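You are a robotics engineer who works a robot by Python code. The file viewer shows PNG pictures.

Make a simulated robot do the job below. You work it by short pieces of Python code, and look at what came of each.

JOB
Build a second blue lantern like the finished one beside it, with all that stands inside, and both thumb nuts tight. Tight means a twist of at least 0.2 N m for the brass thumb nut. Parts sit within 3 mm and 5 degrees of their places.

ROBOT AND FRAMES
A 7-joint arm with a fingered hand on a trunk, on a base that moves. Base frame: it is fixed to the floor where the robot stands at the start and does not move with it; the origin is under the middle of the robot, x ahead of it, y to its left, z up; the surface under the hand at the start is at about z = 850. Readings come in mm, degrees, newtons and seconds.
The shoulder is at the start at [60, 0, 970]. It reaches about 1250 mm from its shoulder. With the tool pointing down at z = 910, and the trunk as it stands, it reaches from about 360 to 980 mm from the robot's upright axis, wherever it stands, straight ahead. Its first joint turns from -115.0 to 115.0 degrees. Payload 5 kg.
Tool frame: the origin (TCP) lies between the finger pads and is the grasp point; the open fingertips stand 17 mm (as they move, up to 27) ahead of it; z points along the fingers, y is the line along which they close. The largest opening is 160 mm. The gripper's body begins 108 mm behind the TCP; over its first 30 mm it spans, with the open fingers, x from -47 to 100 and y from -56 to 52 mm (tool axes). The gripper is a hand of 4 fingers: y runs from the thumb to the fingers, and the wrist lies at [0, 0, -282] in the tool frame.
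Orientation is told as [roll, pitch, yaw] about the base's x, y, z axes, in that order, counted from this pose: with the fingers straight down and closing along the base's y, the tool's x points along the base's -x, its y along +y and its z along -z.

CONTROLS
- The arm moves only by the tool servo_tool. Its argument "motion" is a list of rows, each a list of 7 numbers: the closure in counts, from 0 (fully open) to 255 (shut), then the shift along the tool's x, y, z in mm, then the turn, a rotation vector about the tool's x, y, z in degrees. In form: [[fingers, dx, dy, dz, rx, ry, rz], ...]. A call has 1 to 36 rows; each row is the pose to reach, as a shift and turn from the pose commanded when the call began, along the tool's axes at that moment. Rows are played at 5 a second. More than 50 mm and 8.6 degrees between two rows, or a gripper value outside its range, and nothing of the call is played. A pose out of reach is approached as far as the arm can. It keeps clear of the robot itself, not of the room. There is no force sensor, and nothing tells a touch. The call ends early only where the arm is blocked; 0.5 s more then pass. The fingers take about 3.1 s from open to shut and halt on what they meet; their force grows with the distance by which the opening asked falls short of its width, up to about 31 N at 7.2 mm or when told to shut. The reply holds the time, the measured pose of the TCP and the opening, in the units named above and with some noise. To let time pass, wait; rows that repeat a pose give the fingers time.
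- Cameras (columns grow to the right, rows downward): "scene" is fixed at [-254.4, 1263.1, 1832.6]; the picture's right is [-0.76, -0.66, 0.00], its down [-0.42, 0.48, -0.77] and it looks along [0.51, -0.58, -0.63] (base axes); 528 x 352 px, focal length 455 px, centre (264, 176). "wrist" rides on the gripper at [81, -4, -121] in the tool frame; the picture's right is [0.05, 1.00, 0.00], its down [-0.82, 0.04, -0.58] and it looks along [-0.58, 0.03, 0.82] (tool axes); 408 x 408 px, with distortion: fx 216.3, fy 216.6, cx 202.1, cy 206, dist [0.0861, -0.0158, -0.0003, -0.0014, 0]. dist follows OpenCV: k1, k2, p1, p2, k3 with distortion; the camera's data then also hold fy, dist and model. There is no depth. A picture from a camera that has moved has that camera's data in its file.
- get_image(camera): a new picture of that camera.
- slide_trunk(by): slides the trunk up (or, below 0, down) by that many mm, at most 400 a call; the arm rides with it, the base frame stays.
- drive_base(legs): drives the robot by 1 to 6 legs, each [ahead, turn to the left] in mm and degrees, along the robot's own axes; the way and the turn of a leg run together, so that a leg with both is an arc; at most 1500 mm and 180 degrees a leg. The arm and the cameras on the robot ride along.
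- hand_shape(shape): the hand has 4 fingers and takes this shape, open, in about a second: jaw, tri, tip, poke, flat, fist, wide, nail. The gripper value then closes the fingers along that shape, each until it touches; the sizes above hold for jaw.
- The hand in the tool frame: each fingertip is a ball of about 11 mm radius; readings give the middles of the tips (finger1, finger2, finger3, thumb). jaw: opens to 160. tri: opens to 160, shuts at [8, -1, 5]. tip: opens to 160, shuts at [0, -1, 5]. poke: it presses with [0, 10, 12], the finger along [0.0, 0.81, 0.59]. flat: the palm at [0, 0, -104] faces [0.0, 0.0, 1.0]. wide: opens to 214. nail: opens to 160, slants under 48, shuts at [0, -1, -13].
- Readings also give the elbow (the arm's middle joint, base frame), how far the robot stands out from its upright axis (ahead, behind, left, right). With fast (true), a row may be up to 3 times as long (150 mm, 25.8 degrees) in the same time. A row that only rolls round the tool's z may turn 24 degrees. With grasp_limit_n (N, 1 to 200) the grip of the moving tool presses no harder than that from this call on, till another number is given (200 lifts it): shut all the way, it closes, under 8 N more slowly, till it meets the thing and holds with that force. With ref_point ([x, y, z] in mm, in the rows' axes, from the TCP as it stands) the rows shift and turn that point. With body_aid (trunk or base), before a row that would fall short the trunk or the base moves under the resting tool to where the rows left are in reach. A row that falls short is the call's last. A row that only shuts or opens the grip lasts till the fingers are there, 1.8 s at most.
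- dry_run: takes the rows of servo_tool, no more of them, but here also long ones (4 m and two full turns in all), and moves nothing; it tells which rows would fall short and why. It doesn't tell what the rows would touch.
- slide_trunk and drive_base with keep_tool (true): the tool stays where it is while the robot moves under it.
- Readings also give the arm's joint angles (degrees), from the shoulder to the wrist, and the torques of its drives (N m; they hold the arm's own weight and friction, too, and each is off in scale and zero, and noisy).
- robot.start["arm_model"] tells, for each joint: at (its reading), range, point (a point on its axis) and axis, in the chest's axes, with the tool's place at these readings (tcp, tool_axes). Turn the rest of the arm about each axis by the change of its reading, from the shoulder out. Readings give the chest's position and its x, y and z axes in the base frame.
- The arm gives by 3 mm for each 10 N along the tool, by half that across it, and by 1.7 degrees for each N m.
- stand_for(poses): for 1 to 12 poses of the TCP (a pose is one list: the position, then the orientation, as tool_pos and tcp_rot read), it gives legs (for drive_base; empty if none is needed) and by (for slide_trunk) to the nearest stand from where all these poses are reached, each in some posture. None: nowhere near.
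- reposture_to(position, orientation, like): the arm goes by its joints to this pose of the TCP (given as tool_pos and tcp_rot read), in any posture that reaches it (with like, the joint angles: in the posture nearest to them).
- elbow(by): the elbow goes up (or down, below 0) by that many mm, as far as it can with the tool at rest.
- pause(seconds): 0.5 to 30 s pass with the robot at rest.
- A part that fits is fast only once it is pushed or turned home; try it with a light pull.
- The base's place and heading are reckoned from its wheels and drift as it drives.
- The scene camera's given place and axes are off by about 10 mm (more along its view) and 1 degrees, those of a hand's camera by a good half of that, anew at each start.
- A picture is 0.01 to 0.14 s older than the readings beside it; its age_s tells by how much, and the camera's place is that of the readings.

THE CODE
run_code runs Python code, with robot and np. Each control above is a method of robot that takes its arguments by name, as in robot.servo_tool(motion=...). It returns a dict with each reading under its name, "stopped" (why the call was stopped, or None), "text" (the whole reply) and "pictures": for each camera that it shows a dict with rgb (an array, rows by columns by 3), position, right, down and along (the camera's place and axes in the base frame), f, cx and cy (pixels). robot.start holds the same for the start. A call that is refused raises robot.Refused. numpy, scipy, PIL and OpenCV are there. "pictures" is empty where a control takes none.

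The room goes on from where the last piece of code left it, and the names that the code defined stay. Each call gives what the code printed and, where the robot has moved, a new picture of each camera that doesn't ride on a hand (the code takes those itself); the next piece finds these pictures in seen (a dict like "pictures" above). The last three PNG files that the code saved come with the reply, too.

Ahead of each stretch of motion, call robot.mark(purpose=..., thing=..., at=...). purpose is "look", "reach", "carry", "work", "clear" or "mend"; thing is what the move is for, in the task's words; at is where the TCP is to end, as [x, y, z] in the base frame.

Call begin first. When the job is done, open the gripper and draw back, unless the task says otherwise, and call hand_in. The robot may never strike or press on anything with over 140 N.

Request:
begin()

```text
The code runs in /workdir/runs/start0.
time: 0.0
tool_pos: [627.9, 108.3, 1204.6]
tcp_rot: [0.1, 0.0, -0.1]
opening: 159.9
shape: jaw
fingertips: [[29.7, 90.3, 6.6], [-0.4, 90.5, 7.0], [-30.0, 90.1, 7.5], [-0.3, -91.6, 4.8]]
joint angles: [4.6, 9.0, 18.0, 83.1, -2.7, 88.4, -76.7]
joint torques: [-2.41, -21.96, 2.26, -17.18, 0.18, 0.2, 0.23]
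elbow: [176.9, 1.3, 1455.9]
trunk travel left (down, up): [-325.0, 665.0]
robot x, y, heading: [2.3, 1.4, -0.2]
stands out: [680.0, 310.0, 350.0, 350.0]
chest position: [-0.9, -0.0, 970.4]
chest axes: [[1.0, 0.0, -0.0001], [0.0, 1.0, -0.0001], [0.0001, 0.0001, 1.0]]
at 0 s; pictures: scene
```

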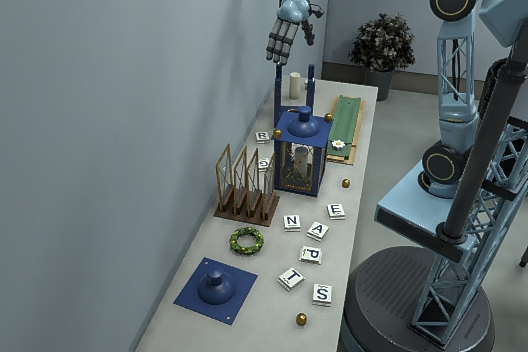

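```python
import numpy as np, cv2, json
from PIL import Image
print({k:(v if k!='pictures' else list(v.keys())) for k,v in robot.start.items()})
r=robot.get_image(camera='wrist')
print(r['text'])
w=r['pictures']['wrist']
print({k:v for k,v in w.items() if k!='rgb'})
Image.fromarray(w['rgb']).resize((1224,1224),Image.LANCZOS).save('w.png')
ims=[]
for i in range(8):
    r=robot.get_image(camera='scene'); s=r['pictures']['scene']; ims.append(s['rgb'].astype(float))
print({k:v for k,v in s.items() if k!='rgb'})
m=np.mean(ims,0).astype(np.uint8)
Image.fromarray(m[40:352,150:400]).resize((1250,1560),Image.LANCZOS).save('s.png')
```

```text
{'stopped': None, 'text': 'time: 0.0\ntool_pos: [627.9, 108.3, 1204.6]\ntcp_rot: [0.1, 0.0, -0.1]\nopening: 159.9\nshape: jaw\nfingertips: [[29.7, 90.3, 6.6], [-0.4, 90.5, 7.0], [-30.0, 90.1, 7.5], [-0.3, -91.6, 4.8]]\njoint angles: [4.6, 9.0, 18.0, 83.1, -2.7, 88.4, -76.7]\njoint torques: [-2.41, -21.96, 2.26, -17.18, 0.18, 0.2, 0.23]\nelbow: [176.9, 1.3, 1455.9]\ntrunk travel left (down, up): [-325.0, 665.0]\nrobot x, y, heading: [2.3, 1.4, -0.2]\nstands out: [680.0, 310.0, 350.0, 350.0]\nchest position: [-0.9, -0.0, 970.4]\nchest axes: [[1.0, 0.0, -0.0001], [0.0, 1.0, -0.0001], [0.0001, 0.0001, 1.0]]', 'time': 0.0, 'tool_pos': [627.9, 108.3, 1204.6], 'tcp_rot': [0.1, 0.0, -0.1], 'opening': 159.9, 'shape': 'jaw', 'fingertips': [[29.7, 90.3, 6.6], [-0.4, 90.5, 7.0], [-30.0, 90.1, 7.5], [-0.3, -91.6, 4.8]], 'joint angles': [4.6, 9.0, 18.0, 83.1, -2.7, 88.4, -76.7], 'joint torques': [-2.41, -21.96, 2.26, -17.18, 0.18, 0.2, 0.23], 'elbow': [176.9, 1.3, 1455.9], 'trunk travel left (down, up)': [-325.0, 665.0], 'robot x, y, heading': [2.3, 1.4, -0.2], 'stands out': [680.0, 310.0, 350.0, 350.0], 'chest position': [-0.9, -0.0, 970.4], 'chest axes':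 [[1.0, 0.0, -0.0001], [0.0, 1.0, -0.0001], [0.0001, 0.0001, 1.0]], 'pictures': ['scene', 'wrist'], 'arm_model': {'at': [4.61, 8.98, 18.03, 83.09, -2.7, 88.36, -76.71], 'range': [[-112.0, 112.0], [-18.0, 155.0], [-147.0, 147.0], [2.0, 147.0], [-164.0, 164.0], [-115.0, 115.0], [-172.0, 172.0]], 'point': [[59.9, -0.1, -99.9], [59.9, -0.1, 0.1], [83.2, -2.0, 148.0], [179.1, 3.7, 486.8], [324.2, 35.8, 525.7], [629.0, 107.8, 516.8], [629.0, 107.9, 446.8]], 'axis': [[0.0001, 0.0001, -1.0], [0.0804, 0.9968, 0.0001], [0.1554, -0.0126, 0.9878], [-0.2284, 0.9724, 0.0484], [0.9728, 0.2299, -0.0284], [-0.2299, 0.9732, 0.0012], [0.0, 0.0013, -1.0]], 'slides': [False, False, False, False, False, False, False], 'tcp': [629.0, 108.2, 235.1], 'tool_axes': [[-1.0, -0.0001, 0.0], [-0.0001, 1.0, 0.0013], [0.0, 0.0013, -1.0]]}}
taken
{'position': array([ 547.9,  103.2, 1325.7]), 'right': array([-0.0523,  0.9987,  0.0011]), 'down': array([0.8155, 0.0421, 0.5773]), 'along': array([ 0.5765,  0.0311, -0.8165]), 'f': 216.3, 'cx': 202.1, 'cy': 206.0, 'fy': 216.6, 'dist': array([ 0.0861, -0.0158, -0.0003, -0.0014,  0.    ]), 'model': 'radial', 'age_s': 0.113}
{'position': array([-254.4, 1263.1, 1832.6]), 'right': array([-0.755 , -0.6557,  0.    ]), 'down': array([-0.4162,  0.4792, -0.7728]), 'along': array([ 0.5068, -0.5834, -0.6347]), 'f': 454.7, 'cx': 264.0, 'cy': 176.0, 'age_s': 0.132}
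at 0 s; pictures: w.png, s.png
```

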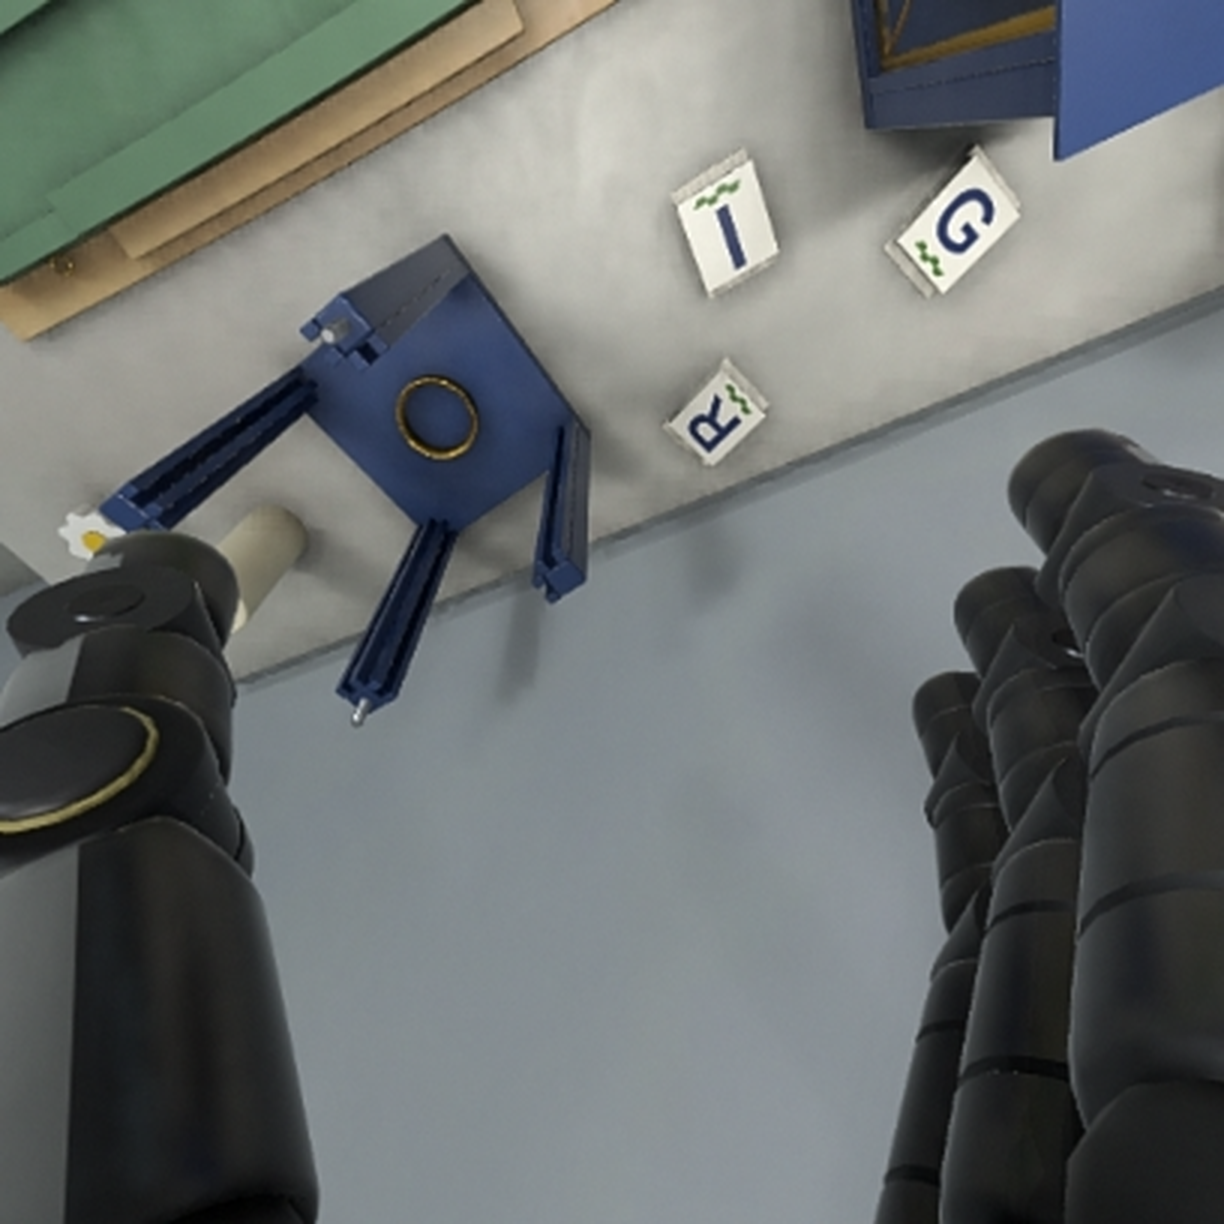

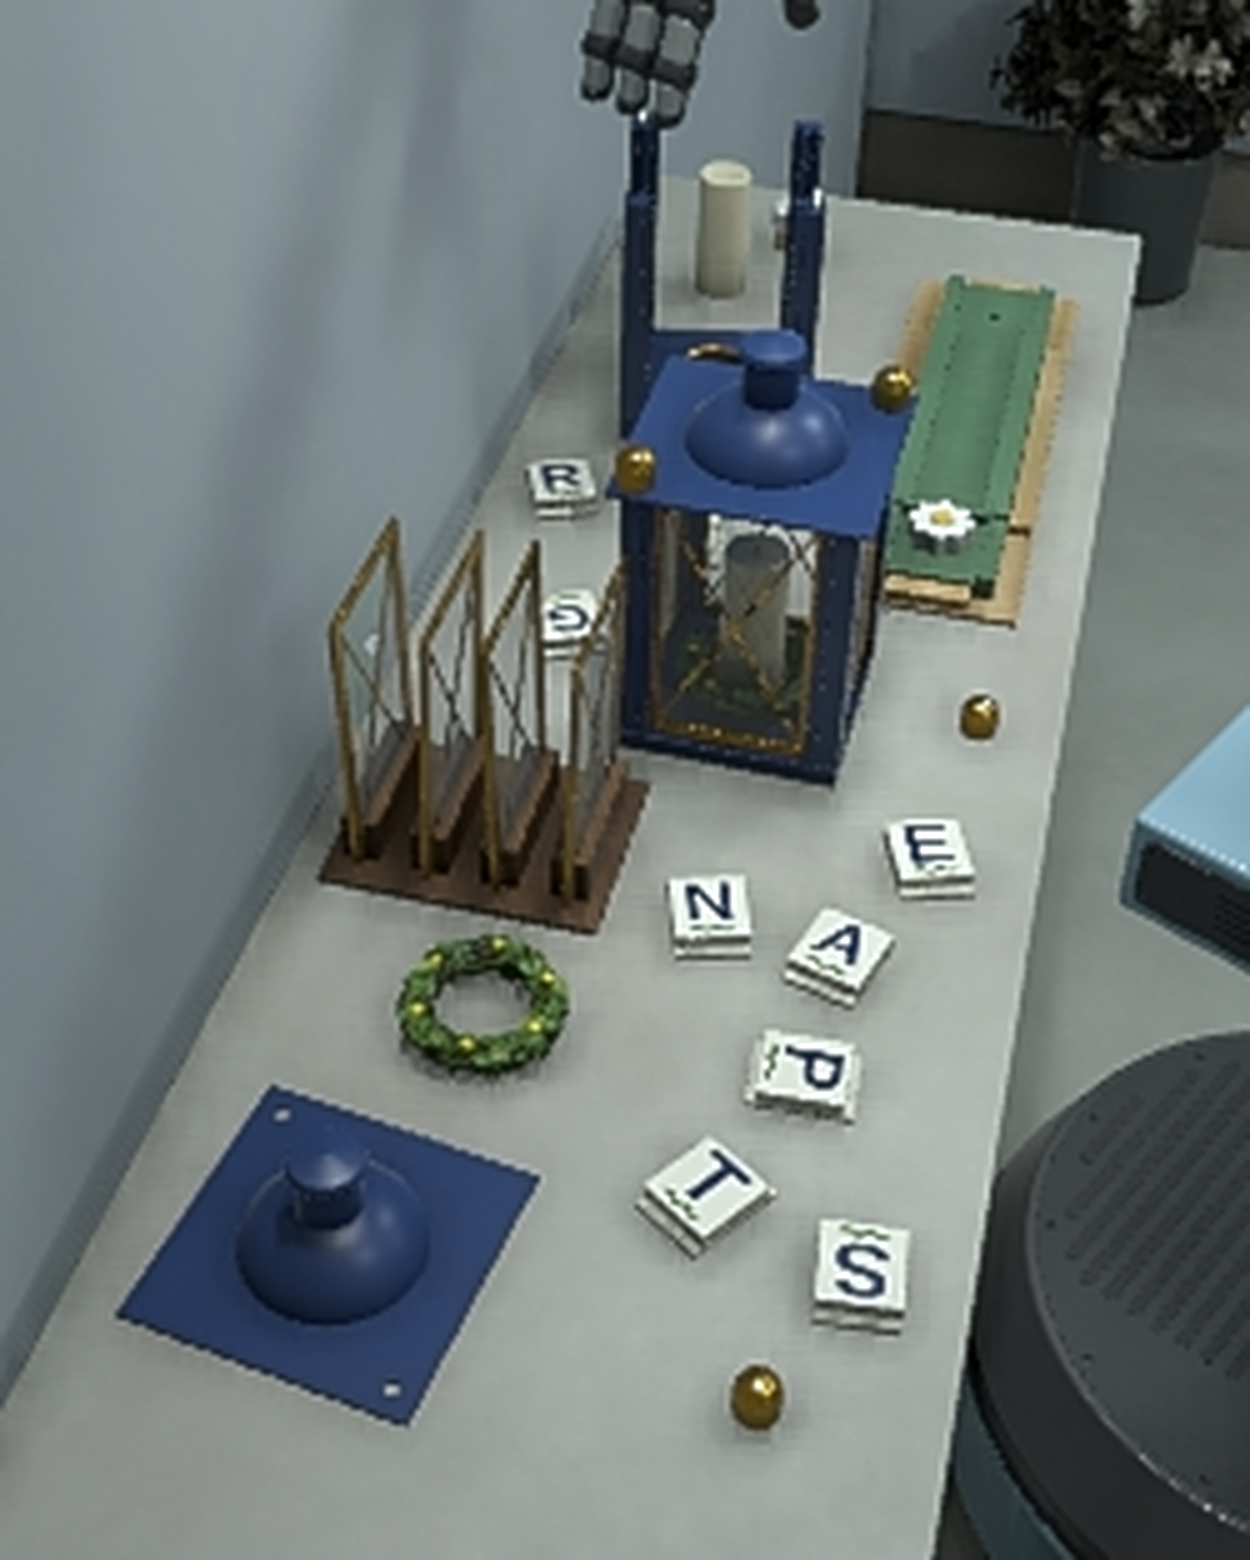

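```python
from scipy.spatial.transform import Rotation as Rot
from scipy.optimize import least_squares
np.set_printoptions(precision=1,suppress=True,linewidth=160)
R0=np.diag([-1.,1,-1])
def rpy2R(rpy): return Rot.from_euler('xyz',rpy,degrees=True).as_matrix()@R0
def R2rpy(R): return Rot.from_matrix(R@R0.T).as_euler('xyz',degrees=True)
def camR(c):
    M=np.array([c['right'],c['down'],c['along']],float)
    U,S,Vt=np.linalg.svd(M); return U@Vt
def Kd(c):
    K=np.array([[c['f'],0,c['cx']],[0,c.get('fy',c['f']),c['cy']],[0,0,1.]])
    return K,np.array(c.get('dist',np.zeros(5)),float)
def proj(c,P):
    P=np.atleast_2d(np.array(P,float)); Q=(P-c['position'])@camR(c).T
    K,d=Kd(c)
    x=Q[:,0]/Q[:,2]; y=Q[:,1]/Q[:,2]; r2=x*x+y*y
    k=1+d[0]*r2+d[1]*r2**2+d[4]*r2**3
    xd=x*k+2*d[2]*x*y+d[3]*(r2+2*x*x); yd=y*k+d[2]*(r2+2*y*y)+2*d[3]*x*y
    return np.c_[K[0,0]*xd+K[0,2],K[1,1]*yd+K[1,2]]
def ray(c,uv):
    K,d=Kd(c)
    p=cv2.undistortPointsIter(np.array(uv,float).reshape(-1,1,2),K,d,None,None,(3,100,1e-9)).reshape(-1,2)
    v=np.c_[p,np.ones(len(p))]@camR(c)
    return v/np.linalg.norm(v,axis=1)[:,None]
def bp(c,uv,z):
    v=ray(c,uv); t=(z-c['position'][2])/v[:,2]
    return np.squeeze(c['position']+v*t[:,None])
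def tri(obs):
    A=np.zeros((3,3));b=np.zeros(3)
    for c,uv in obs:
        v=ray(c,uv)[0];M=np.eye(3)-np.outer(v,v);A+=M;b+=M@c['position']
    P=np.linalg.solve(A,b)
    return P,[np.round(proj(c,P)[0]-np.array(uv),1) for c,uv in obs]
def snap(cam='wrist',n=6):
    ims=[];cs=[];rs=[]
    for i in range(n):
        r=robot.get_image(camera=cam); c=r['pictures'][cam]; ims.append(c['rgb'].astype(float));cs.append(c)
    c=dict(cs[-1])
    for k in ['position','right','down','along']: c[k]=np.mean([x[k] for x in cs],0)
    c['rgb']=np.mean(ims,0); c['keys']=list(r.keys())
    return c
def show(c,name,box=None,s=3,gamma=1.0,pts=None,lines=None,grid=True):
    im=c['rgb'].astype(float)
    if box is None: box=(0,0,im.shape[1],im.shape[0])
    x0,y0,x1,y1=box
    im=(255*(im[y0:y1,x0:x1]/255)**gamma)
    im=cv2.resize(im,None,fx=s,fy=s,interpolation=cv2.INTER_CUBIC).clip(0,255).astype(np.uint8).copy()
    T=lambda p:(int(round((p[0]-x0+.5)*s-.5)),int(round((p[1]-y0+.5)*s-.5)))
    if grid:
        st=50 if s<4 else (20 if s<8 else 10)
        for x in range((x0//st+1)*st,x1,st):
            p=T((x,y0)); cv2.line(im,(p[0],0),(p[0],10),(255,255,0),1); cv2.putText(im,str(x),(p[0]+2,22),0,.45,(255,255,0),1)
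        for y in range((y0//st+1)*st,y1,st):
            p=T((x0,y)); cv2.line(im,(0,p[1]),(10,p[1]),(255,255,0),1); cv2.putText(im,str(y),(12,p[1]+4),0,.45,(255,255,0),1)
    if lines is not None:
        for L in lines:
            L=np.array(L,float)
            for a,b in zip(L[:-1],L[1:]):
                q=proj(c,np.linspace(a,b,8))
                if np.all(np.abs(q)<3000):
                    for u,v in zip(q[:-1],q[1:]): cv2.line(im,T(u),T(v),(255,40,40),1,cv2.LINE_AA)
    if pts is not None:
        for q in proj(c,pts):
            if np.all(np.abs(q)<3000): cv2.drawMarker(im,T(q),(255,0,255),cv2.MARKER_CROSS,12,1)
    Image.fromarray(im).save(name)
def px(X,Y,box=(0,0),s=3): return ((X+.5)/s-.5+box[0],(Y+.5)/s-.5+box[1])
S0=snap('scene',12); W0=snap('wrist',10)
print(W0['keys'])
sp=lambda X,Y:px(X,Y,(150,40),5)
for n,(X,Y,z) in dict(nutA=(757,1400,862),nutB=(980,718,862),wreath=(483,1005,865),roof1=(273,1085,853),roof2=(540,1180,853),roof3=(408,1423,853),roof4=(118,1314,853),rack1=(320,880,850),rack2=(597,933,850),rack3=(648,785,850),candle=(720,285,850),lant1=(833,785,850),lant2=(622,750,850),edge1=(1140,237,850),edge2=(930,1555,850),back1=(0,1425,850),back2=(620,230,850),R=(560,478,862),G=(568,615,862)).items():
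    print(n,bp(S0,sp(X,Y),z))
for n,(X,Y,z) in dict(ring=(437,416,865),b1=(447,235,850),b2=(592,432,850),candle=(275,535,850),R=(717,413,862),G=(957,223,862),l=(868,128,850)).items():
    print(n,bp(W0,px(X,Y),z))
print(tri([(S0,sp(560,478)),(W0,px(717,413))]),tri([(S0,sp(568,615)),(W0,px(957,223))]))
print(tri([(S0,sp(818,192)),(W0,px(328,335))]),tri([(S0,sp(643,112)),(W0,px(357,720))]))
show(S0,'s.png',(200,50,370,230),8,0.7)
show(W0,'w.png',(10,60,220,260),6,0.6)
```

```text
['stopped', 'text', 'taken', 'pictures']
nutA [ 92.3 726.9 862. ]
nutB [292.7 222.6 862. ]
wreath [365.8 626.7 865. ]
roof1 [421.3 739.8 853. ]
roof2 [264.9 691.4 853. ]
roof3 [215.8 843.3 853. ]
roof4 [370.4 894.9 853. ]
rack1 [521.3 606.6 850. ]
rack2 [363.1 529.3 850. ]
rack3 [424.4 406.8 850. ]
candle [ 788.2 -132.5  850. ]
lant1 [334.3 328.5 850. ]
lant2 [459.2 391.5 850. ]
edge1 [ 557.8 -446.3  850. ]
edge2 [-13.8 732.8 850. ]
back1 [366.6 973.1 850. ]
back2 [ 917.1 -151.5  850. ]
R [686.6 193.6 862. ]
G [571.  317.1 862. ]
ring [704.9  -8.  865. ]
b1 [598.5   7.2 850. ]
b2 [715.  101.2 850. ]
candle [ 815. -150.  850.]
R [692.9 189.3 862. ]
G [577.8 313.3 862. ]
l [536.1 251.5 850. ]
(array([692.5, 189.2, 857.9]), [array([-0.4, -0.2]), array([-0.3, -0.8])]) (array([576.3, 313.9, 858.2]), [array([-0.5, -0.2]), array([-0.3, -1.2])])
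(array([ 611. ,   -4.3, 1048.2]), [array([-1., -0.]), array([-2.4, -2.9])]) (array([ 799.6,  -22.7, 1055.4]), [array([-2.1, -2.2]), array([-1., -7.])])
at 0 s; pictures: s.png, w.png
```

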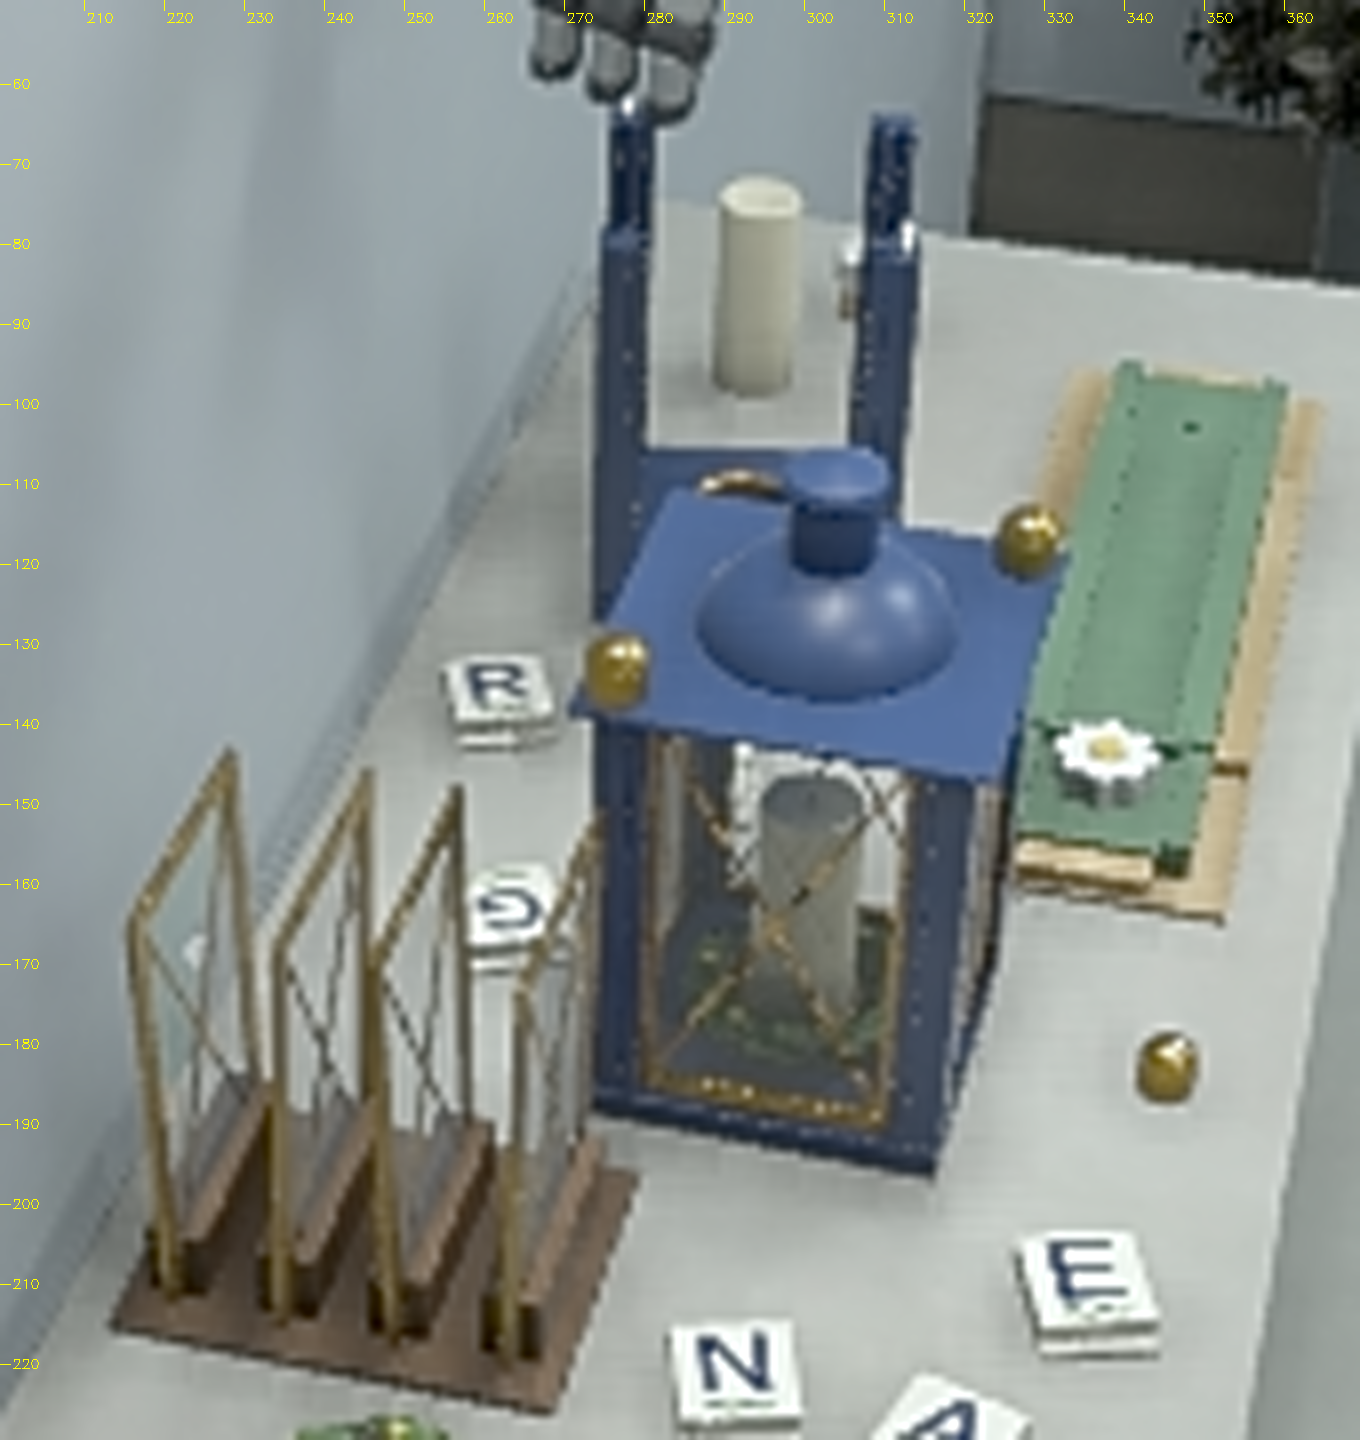

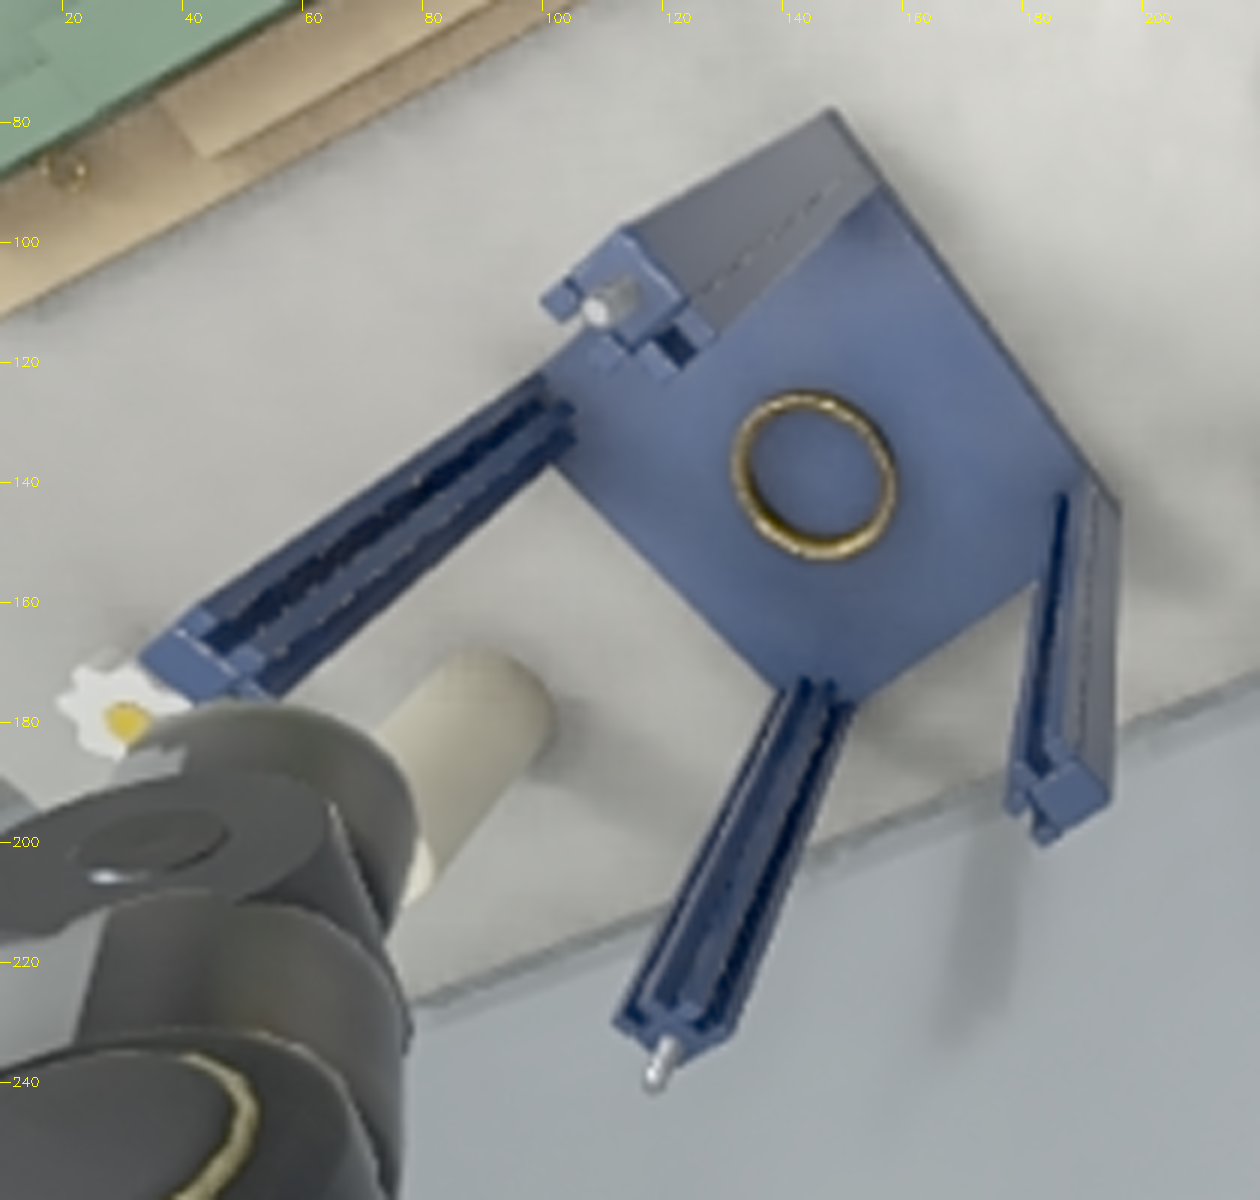

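```python
wp=lambda X,Y:px(X,Y,(10,60),6)
sp2=lambda X,Y:px(X,Y,(200,50),8)
def Rz(d): return Rot.from_euler('z',d,degrees=True).as_matrix()
def f(p):
    cx,cy,yaw,a,H,sa,sh,zr=p
    F=lambda x,y,z:np.array([cx,cy,0])+Rz(yaw)@np.array([x,y,z])
    o=[(F(-a,a,850),(832,108)),(F(a,a,852),(1121,505)),(F(-a,a,H),(622,228)),(F(a,a,H),(1112,798)),(F(-a,-a,H),(140,658)),
       (F(-sa,sa,H+sh),(597,310)),(F(sa,-sa,H+sh),(655,1078)),(F(-sa,sa,H),(622,294)),(F(sa,-sa,H),(670,1045)),(F(0,0,zr),(812,478))]
    return np.concatenate([proj(W0,P)[0]-wp(*q) for P,q in o])
r=least_squares(f,[705,-8,39,70,1040,62,12,870]);print(r.x,r.fun)
print(bp(W0,[wp(738,470),wp(888,480),wp(810,402),wp(818,553)],872))
H=r.x[4]
for q in [(622,228),(690,298),(632,345),(572,278),(540,300),(560,320),(580,298),(590,355),(608,372),(640,358),(665,382),(682,370),(698,348),(718,335),(672,322)]:
    print(q,Rz(-r.x[2])@(bp(W0,wp(*q),H)-[r.x[0],r.x[1],0]))
show(S0,'s.png',(165,205,345,335),8,0.8)
show(S0,'s2.png',(240,0,528,200),5,0.7)
```

```text
[ 703.2   -4.6   38.3   75.1 1056.7   67.7   14.9  877.9] [ 0.7 -0.1  0.5  0.5 -0.7  0.2 -0.6  0.6 -0.2  0.1 -0.2 -0.1  0.  -0.1  0.2 -0.4  0.4 -1.   0.7  0.4]
[[703.4 -32.3 872. ]
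 [703.5  18.8 872. ]
 [679.1  -5.2 872. ]
 [731.3  -8.2 872. ]]
(622, 228) [ -74.8   75.9 1056.7]
(690, 298) [ -60.    77.1 1056.7]
(632, 345) [ -60.5   61.7 1056.7]
(572, 278) [ -74.5   61.8 1056.7]
(540, 300) [ -75.3   53.8 1056.7]
(560, 320) [ -71.    54.1 1056.7]
(580, 298) [ -71.4   60.2 1056.7]
(590, 355) [ -63.8   53.7 1056.7]
(608, 372) [ -59.8   54.1 1056.7]
(640, 358) [ -58.1   61.2 1056.7]
(665, 382) [ -52.4   61.7 1056.7]
(682, 370) [ -52.1   66.1 1056.7]
(698, 348) [ -53.1   71.7 1056.7]
(718, 335) [ -52.6   76.6 1056.7]
(672, 322) [ -59.    71.2 1056.7]
at 0 s; pictures: s.png, s2.png
```

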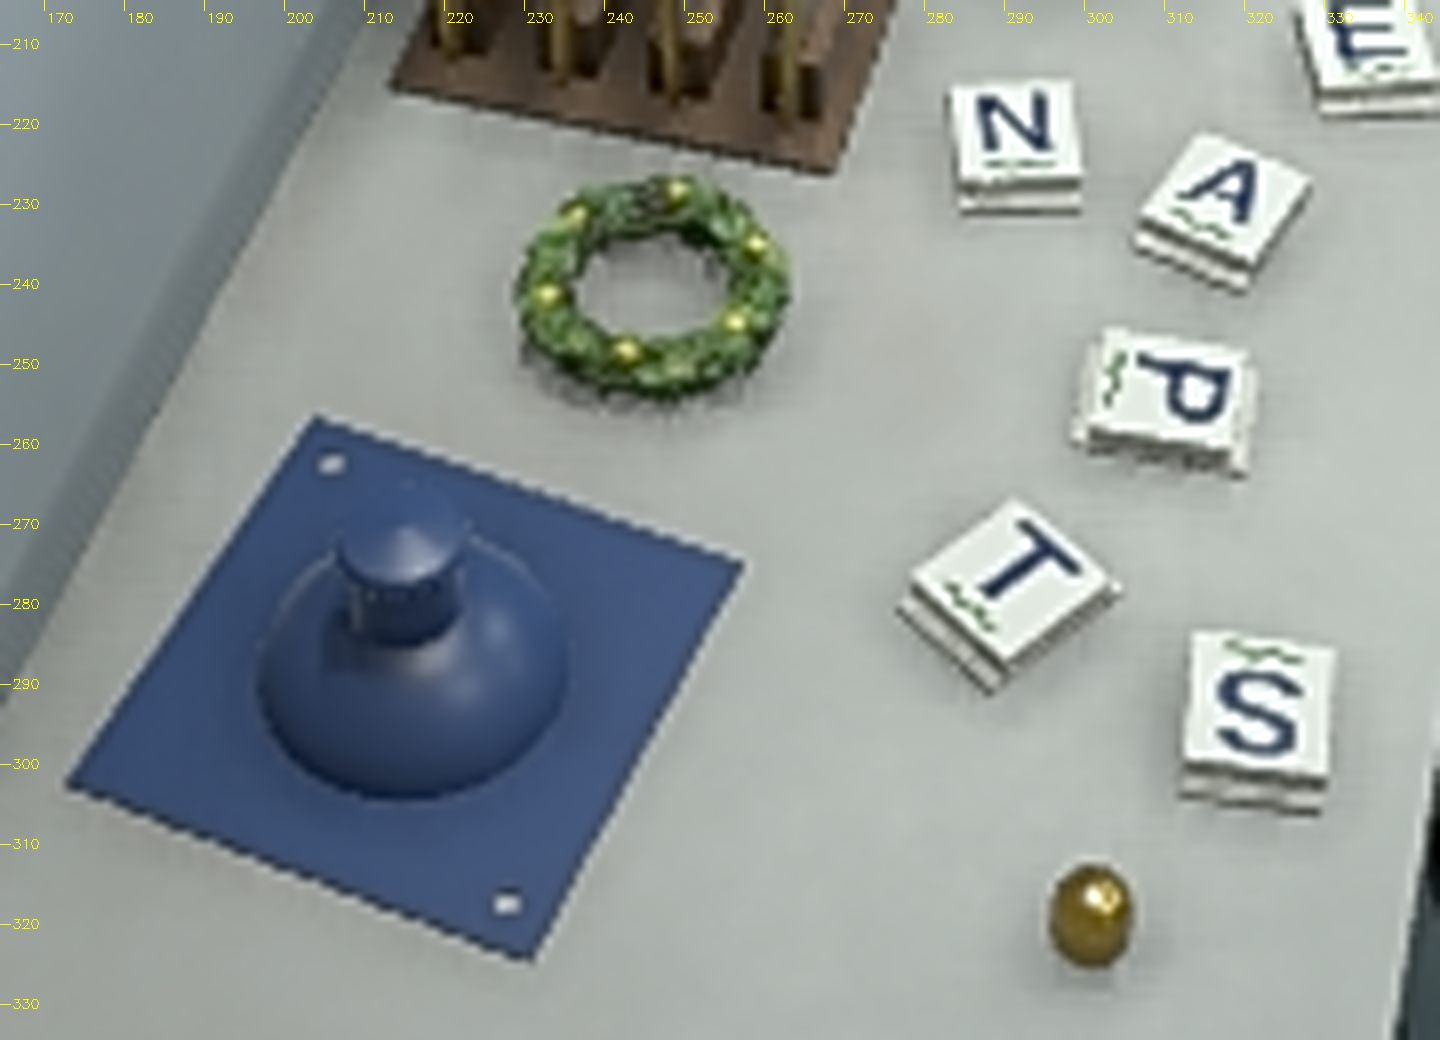

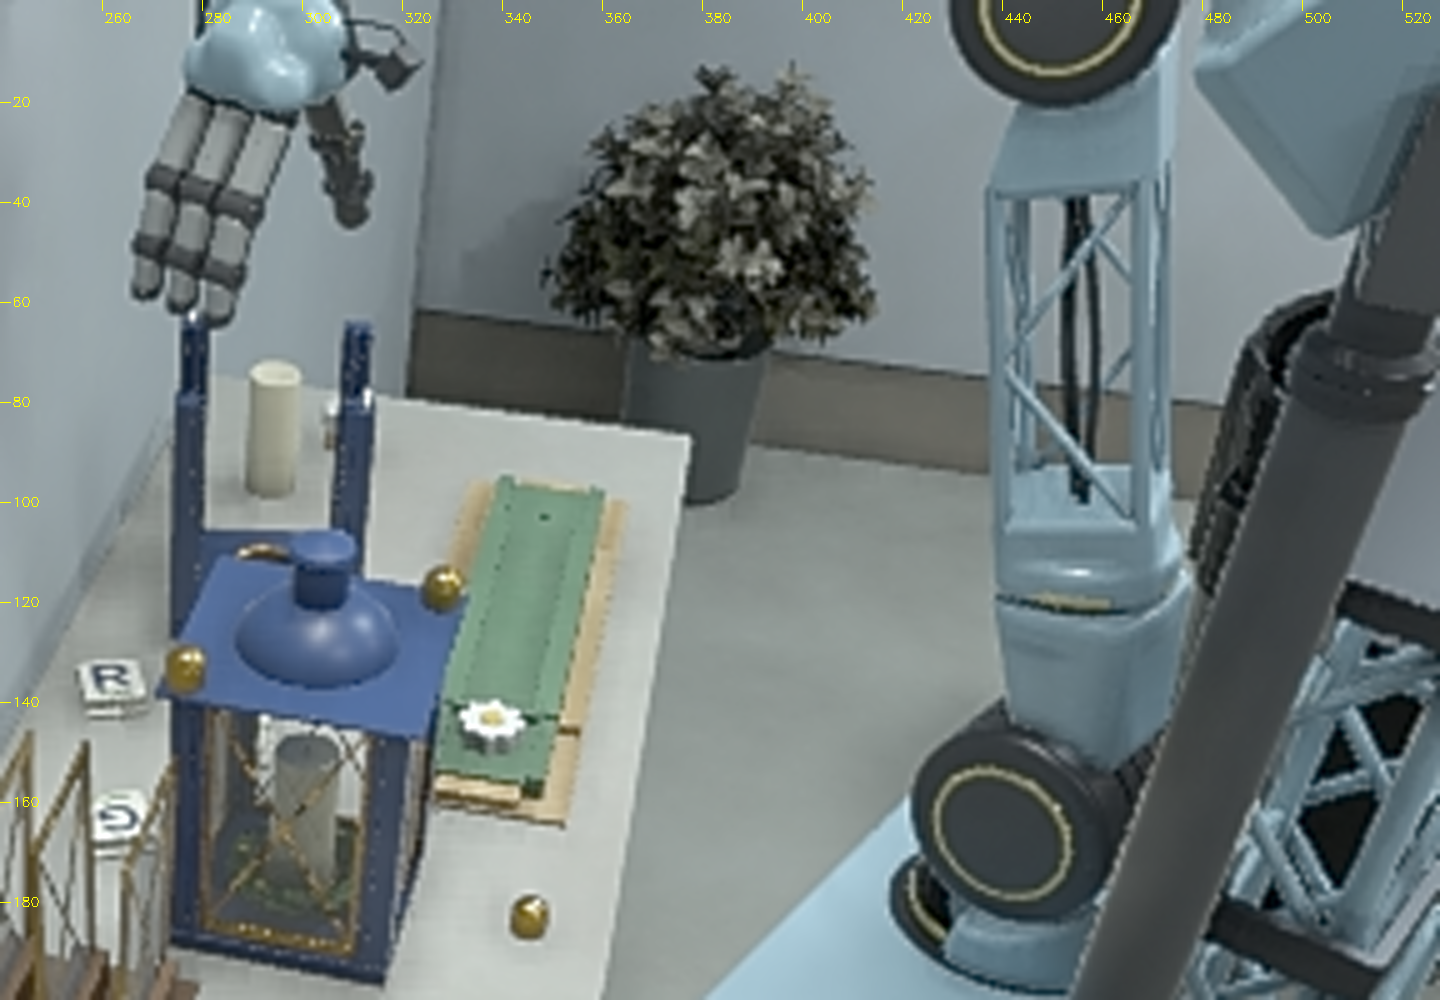

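```python
P=[];A=[]
for i in range(10):
    r=robot.get_image(camera='wrist');c=r['pictures']['wrist'];P.append(c['position']);A.append(np.r_[c['along'],c['right']])
np.set_printoptions(precision=4)
print(np.array(P),np.std(A,0)); print(r['taken'])
print(robot.start['pictures']['wrist']['position'],robot.start['pictures']['wrist']['along'])
np.set_printoptions(precision=2)
print([a for a in dir(robot) if not a.startswith('_')])
for n,(X,Y,z) in dict(wl=(517,290,862),wr=(790,285,862),wil=(572,290,862),wir=(738,290,862)).items(): print(n,bp(S0,px(X,Y,(165,205),8),z))
for n,(X,Y,z) in dict(p1a=(133,920,1040),p1b=(230,752,1040),p2a=(277,945,1040),p2b=(367,770,1040),p3a=(378,968,1040),p3b=(458,788,1040),p4a=(520,990,1040),p4b=(598,825,1040),p1bot=(173,1298,855),p2bot=(280,1322,855),p3bot=(395,1342,855),p4bot=(508,1360,855)).items(): print(n,bp(S0,sp2(X,Y),z))
```

```text
[[ 547.9  103.2 1325.7]
 [ 547.9  103.2 1325.7]
 [ 547.9  103.2 1325.7]
 [ 547.9  103.2 1325.7]
 [ 547.9  103.2 1325.7]
 [ 547.9  103.2 1325.7]
 [ 547.9  103.2 1325.7]
 [ 547.9  103.2 1325.7]
 [ 547.9  103.2 1325.7]
 [ 547.9  103.2 1325.7]] [0. 0. 0. 0. 0. 0.]

[ 547.9  103.2 1325.7] [ 0.5765  0.0311 -0.8165]
['Refused', 'start']
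wl [403.97 657.27 862.  ]
wr [331.72 591.32 862.  ]
wil [389.1  644.35 862.  ]
wir [344.2  605.36 862.  ]
p1a [ 514.19  584.8  1040.  ]
p1b [ 560.27  488.85 1040.  ]
p2a [ 465.79  561.66 1040.  ]
p2b [ 513.5   463.59 1040.  ]
p3a [ 430.26  547.91 1040.  ]
p3b [ 480.23  449.86 1040.  ]
p4a [ 384.94  524.66 1040.  ]
p4b [ 426.18  433.48 1040.  ]
p1bot [511.69 582.92 855.  ]
p2bot [471.29 565.37 855.  ]
p3bot [430.64 544.48 855.  ]
p4bot [391.75 523.53 855.  ]
at 0 s; pictures: none, as the robot has not moved
```

```python
from scipy.interpolate import CubicSpline, PchipInterpolator
CP=np.array([628.9,107.9,1205.0]); CR=rpy2R([0.07,0,0]); CC=0
LOG=[]; PICS={'W0':W0}; W0['rd']=robot.start
def plan(wps,c=None,v=35,w=7,cspan=(0,1),nmin=2,ease=True):
    """wps: list of (pos, rpy or R). smooth path from the commanded pose"""
    Ps=[CP]+[np.array(p,float) for p,_ in wps]
    Rs=[CR]+[(rpy2R(r) if np.ndim(r)==1 else np.array(r)) for _,r in wps]
    rv=[np.zeros(3)]
    for R in Rs[1:]:
        x=Rot.from_matrix(CR.T@R).as_rotvec(degrees=True)
        n=np.linalg.norm(x)
        if n>1e-6:
            y=x*(n-360)/n
            if np.linalg.norm(y-rv[-1])<np.linalg.norm(x-rv[-1]): x=y
        rv.append(x)
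    X=np.c_[np.array([CR.T@(p-CP) for p in Ps]),np.array(rv)]
    d=np.maximum(np.maximum(np.linalg.norm(np.diff(X[:,:3],axis=0),axis=1)/v,np.linalg.norm(np.diff(X[:,3:],axis=0),axis=1)/w),1e-3)
    s=np.r_[0,np.cumsum(d)]; sp_=PchipInterpolator(s,X,axis=0)
    ss=np.linspace(0,s[-1],400); Y=sp_(ss)
    dd=np.maximum(np.linalg.norm(np.diff(Y[:,:3],axis=0),axis=1)/v,np.linalg.norm(np.diff(Y[:,3:],axis=0),axis=1)/w)+1e-9
    L=np.r_[0,np.cumsum(dd)]
    n=max(nmin,int(np.ceil(L[-1]+(2 if ease else 0))))
    t=np.linspace(0,1,2001); a=min(.5,2./n) if ease else 1e-6
    vel=np.minimum(1,np.minimum(t,1-t)/a); u=np.cumsum(vel); u/=u[-1]
    uu=np.interp(np.arange(1,n+1)/n,t,u)
    Z=sp_(np.interp(uu*L[-1],L,ss)); Z[-1]=X[-1]
    c1=CC if c is None else c
    cs=CC+(c1-CC)*np.clip((np.arange(1,n+1)/n-cspan[0])/(cspan[1]-cspan[0]),0,1)
    return [[float(round(a))]+[float(round(x,3)) for x in z] for a,z in zip(cs,Z)]
def play(rows,quiet=False,**kw):
    global CP,CR,CC,last
    r=robot.servo_tool(motion=rows,**kw); last=r
    z=np.array(rows[-1][1:]); CP=CP+CR@z[:3]; CR=CR@Rot.from_rotvec(z[3:],degrees=True).as_matrix(); CC=rows[-1][0]
    LOG.append((CP.copy(),CR.copy(),CC,{k:v for k,v in r.items() if k!='pictures'}))
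    if not quiet or r['stopped']:
        print('t',r['time'],'cmd',CP,R2rpy(CR),CC,'| meas',r['tool_pos'],r['tcp_rot'],'open',r['opening'],'STOP' if r['stopped'] else '',r['stopped'] or '')
        print('  tips',r['fingertips'],'\n  q',r['joint angles'],'tau',r['joint torques'])
    return r
def go(wps,c=None,v=35,w=7,cspan=(0,1),nmin=2,ease=True,quiet=False,**kw):
    return play(plan(wps,c,v,w,cspan,nmin,ease),quiet=quiet,**kw)
def pic(name,n=8):
    c=snap('wrist',n); c['rd']=LOG[-1][3]; c['CP']=CP.copy(); c['CR']=CR.copy(); PICS[name]=c; return c
rows=plan([((550,230,1205),(0,0,-20)),((440,450,1190),(0,0,-48)),((370,622,1080),(0,0,-64)),((368,624,885),(0,0,-64))],c=50)
print(len(rows),robot.dry_run(motion=rows)['text'])
robot.mark(purpose='reach',thing='wreath',at=[368,624,885])
r=go([((545,215,1205),(0,0,-22))],c=15)
print(r['text'], r['pictures'].keys())
c=pic('W1'); print(c['position'],c['along']); show(c,'w.png',gamma=.8)
```

```text
26 every row is in reach
fingertips at the last pose, as now bent (base frame): [[436.0, 691.0, 878.0], [449.0, 664.0, 878.0], [462.0, 637.0, 878.0], [285.0, 584.0, 881.0]]
t 1.8 cmd [ 545.  215. 1205.] [  0.   0. -22.] 15.0 | meas [543.2, 216.6, 1205.6] [-0.1, 0.0, -22.1] open 150.1  
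  tips [[30.2, 84.0, 7.6], [-0.5, 84.1, 6.7], [-29.8, 84.1, 7.8], [-0.6, -82.5, 6.3]] 
  q [-3.5, 3.1, 21.7, 89.8, -1.2, 87.3, -42.6] tau [-3.33, -17.92, 2.48, -17.72, 0.2, 0.08, 0.13]
time: 1.8
tool_pos: [543.2, 216.6, 1205.6]
tcp_rot: [-0.1, 0.0, -22.1]
opening: 150.1
shape: jaw
fingertips: [[30.2, 84.0, 7.6], [-0.5, 84.1, 6.7], [-29.8, 84.1, 7.8], [-0.6, -82.5, 6.3]]
joint angles: [-3.5, 3.1, 21.7, 89.8, -1.2, 87.3, -42.6]
joint torques: [-3.33, -17.92, 2.48, -17.72, 0.2, 0.08, 0.13]
elbow: [128.3, 22.1, 1464.9]
joints allow a turn about the tool's z of: [210.0, -130.0]
trunk travel left (down, up): [-325.0, 665.0]
robot x, y, heading: [2.3, 1.4, -0.2]
stands out: [621.0, 310.0, 350.0, 350.0]
chest position: [-0.8, -0.0, 970.4]
chest axes: [[1.0, -0.0001, -0.0002], [0.0001, 1.0, -0.0001], [0.0002, 0.0001, 1.0]] dict_keys([])
[ 468.4  242.7 1327.4] [ 0.55 -0.19 -0.82]
at 2 s; pictures: scene, w.png
```

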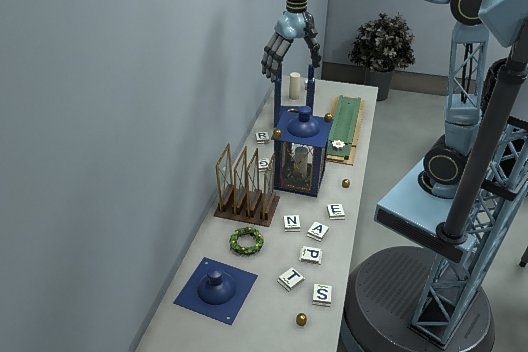

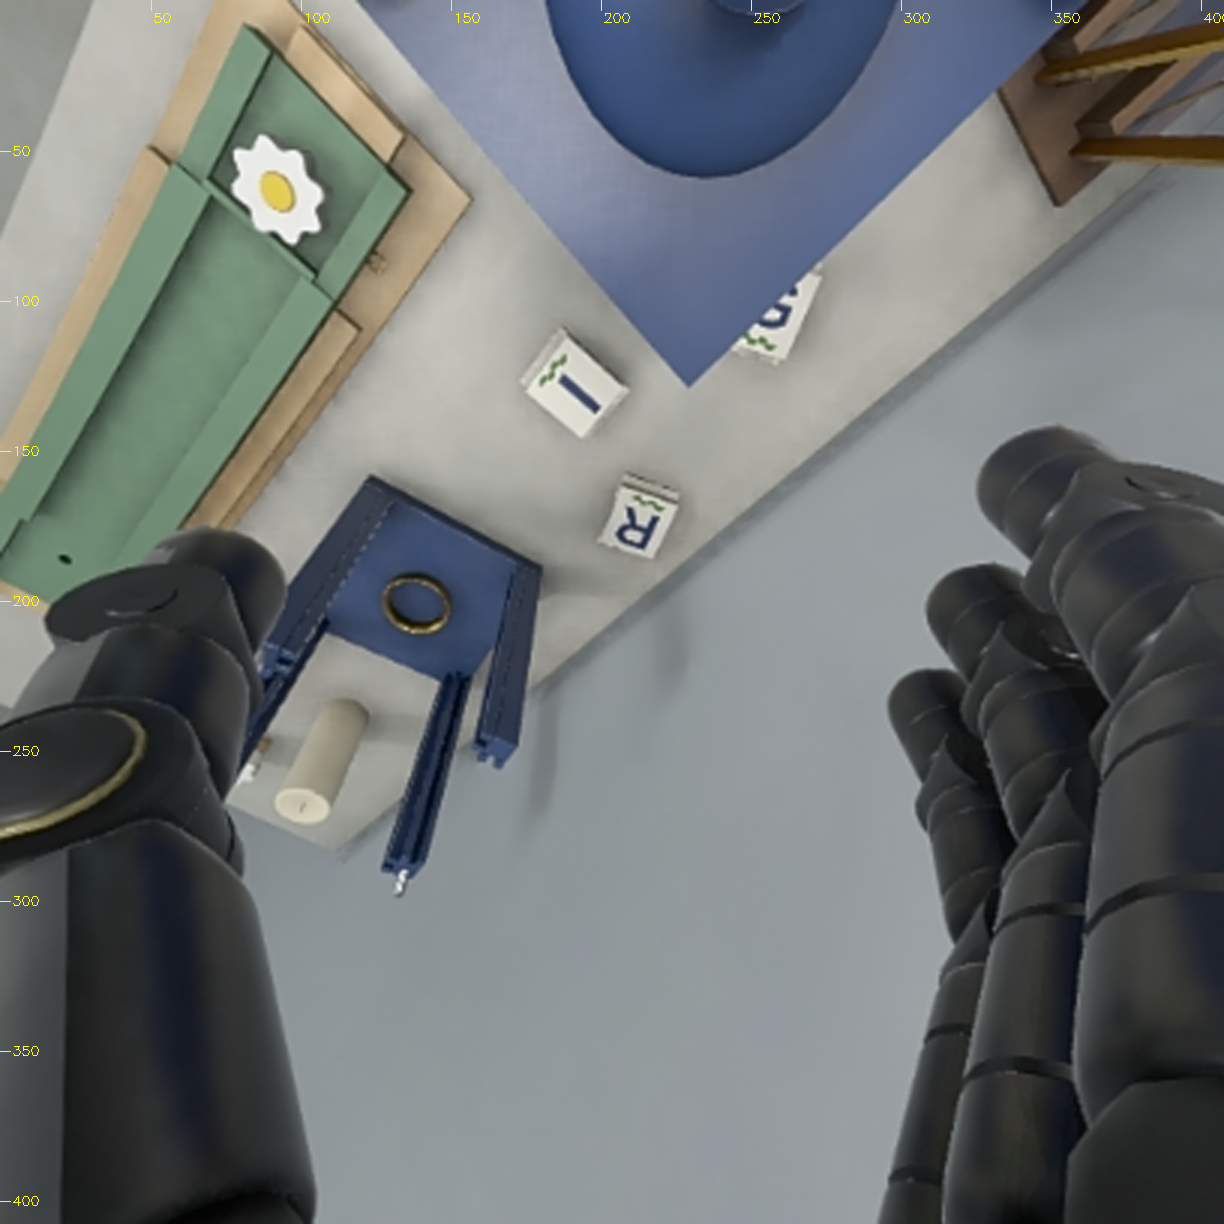

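```python
r=go([((470,370,1200),(0,0,-42)),((400,535,1160),(0,0,-58))],c=35)
c=pic('W2'); print(c['position'],c['along']); show(c,'w.png',gamma=.8)
S1=snap('scene',8); show(S1,'s.png',(170,0,370,260),6,.8)
```

```text
t 4.9 cmd [ 400.  535. 1160.] [ -0.   0. -58.] 35.0 | meas [401.4, 533.3, 1159.9] [0.0, -0.2, -58.0] open 138.1  
  tips [[29.9, 79.6, 6.8], [0.6, 80.5, 7.4], [-29.8, 79.4, 6.1], [-0.1, -80.8, 4.1]] 
  q [-27.5, 18.1, 40.1, 80.3, -11.7, 85.7, 35.0] tau [-1.48, -24.31, 5.51, -16.56, 0.13, 0.02, 0.18]
[ 355.2  599.9 1283. ] [ 0.33 -0.47 -0.81]
at 5 s; pictures: scene, w.png, s.png
```

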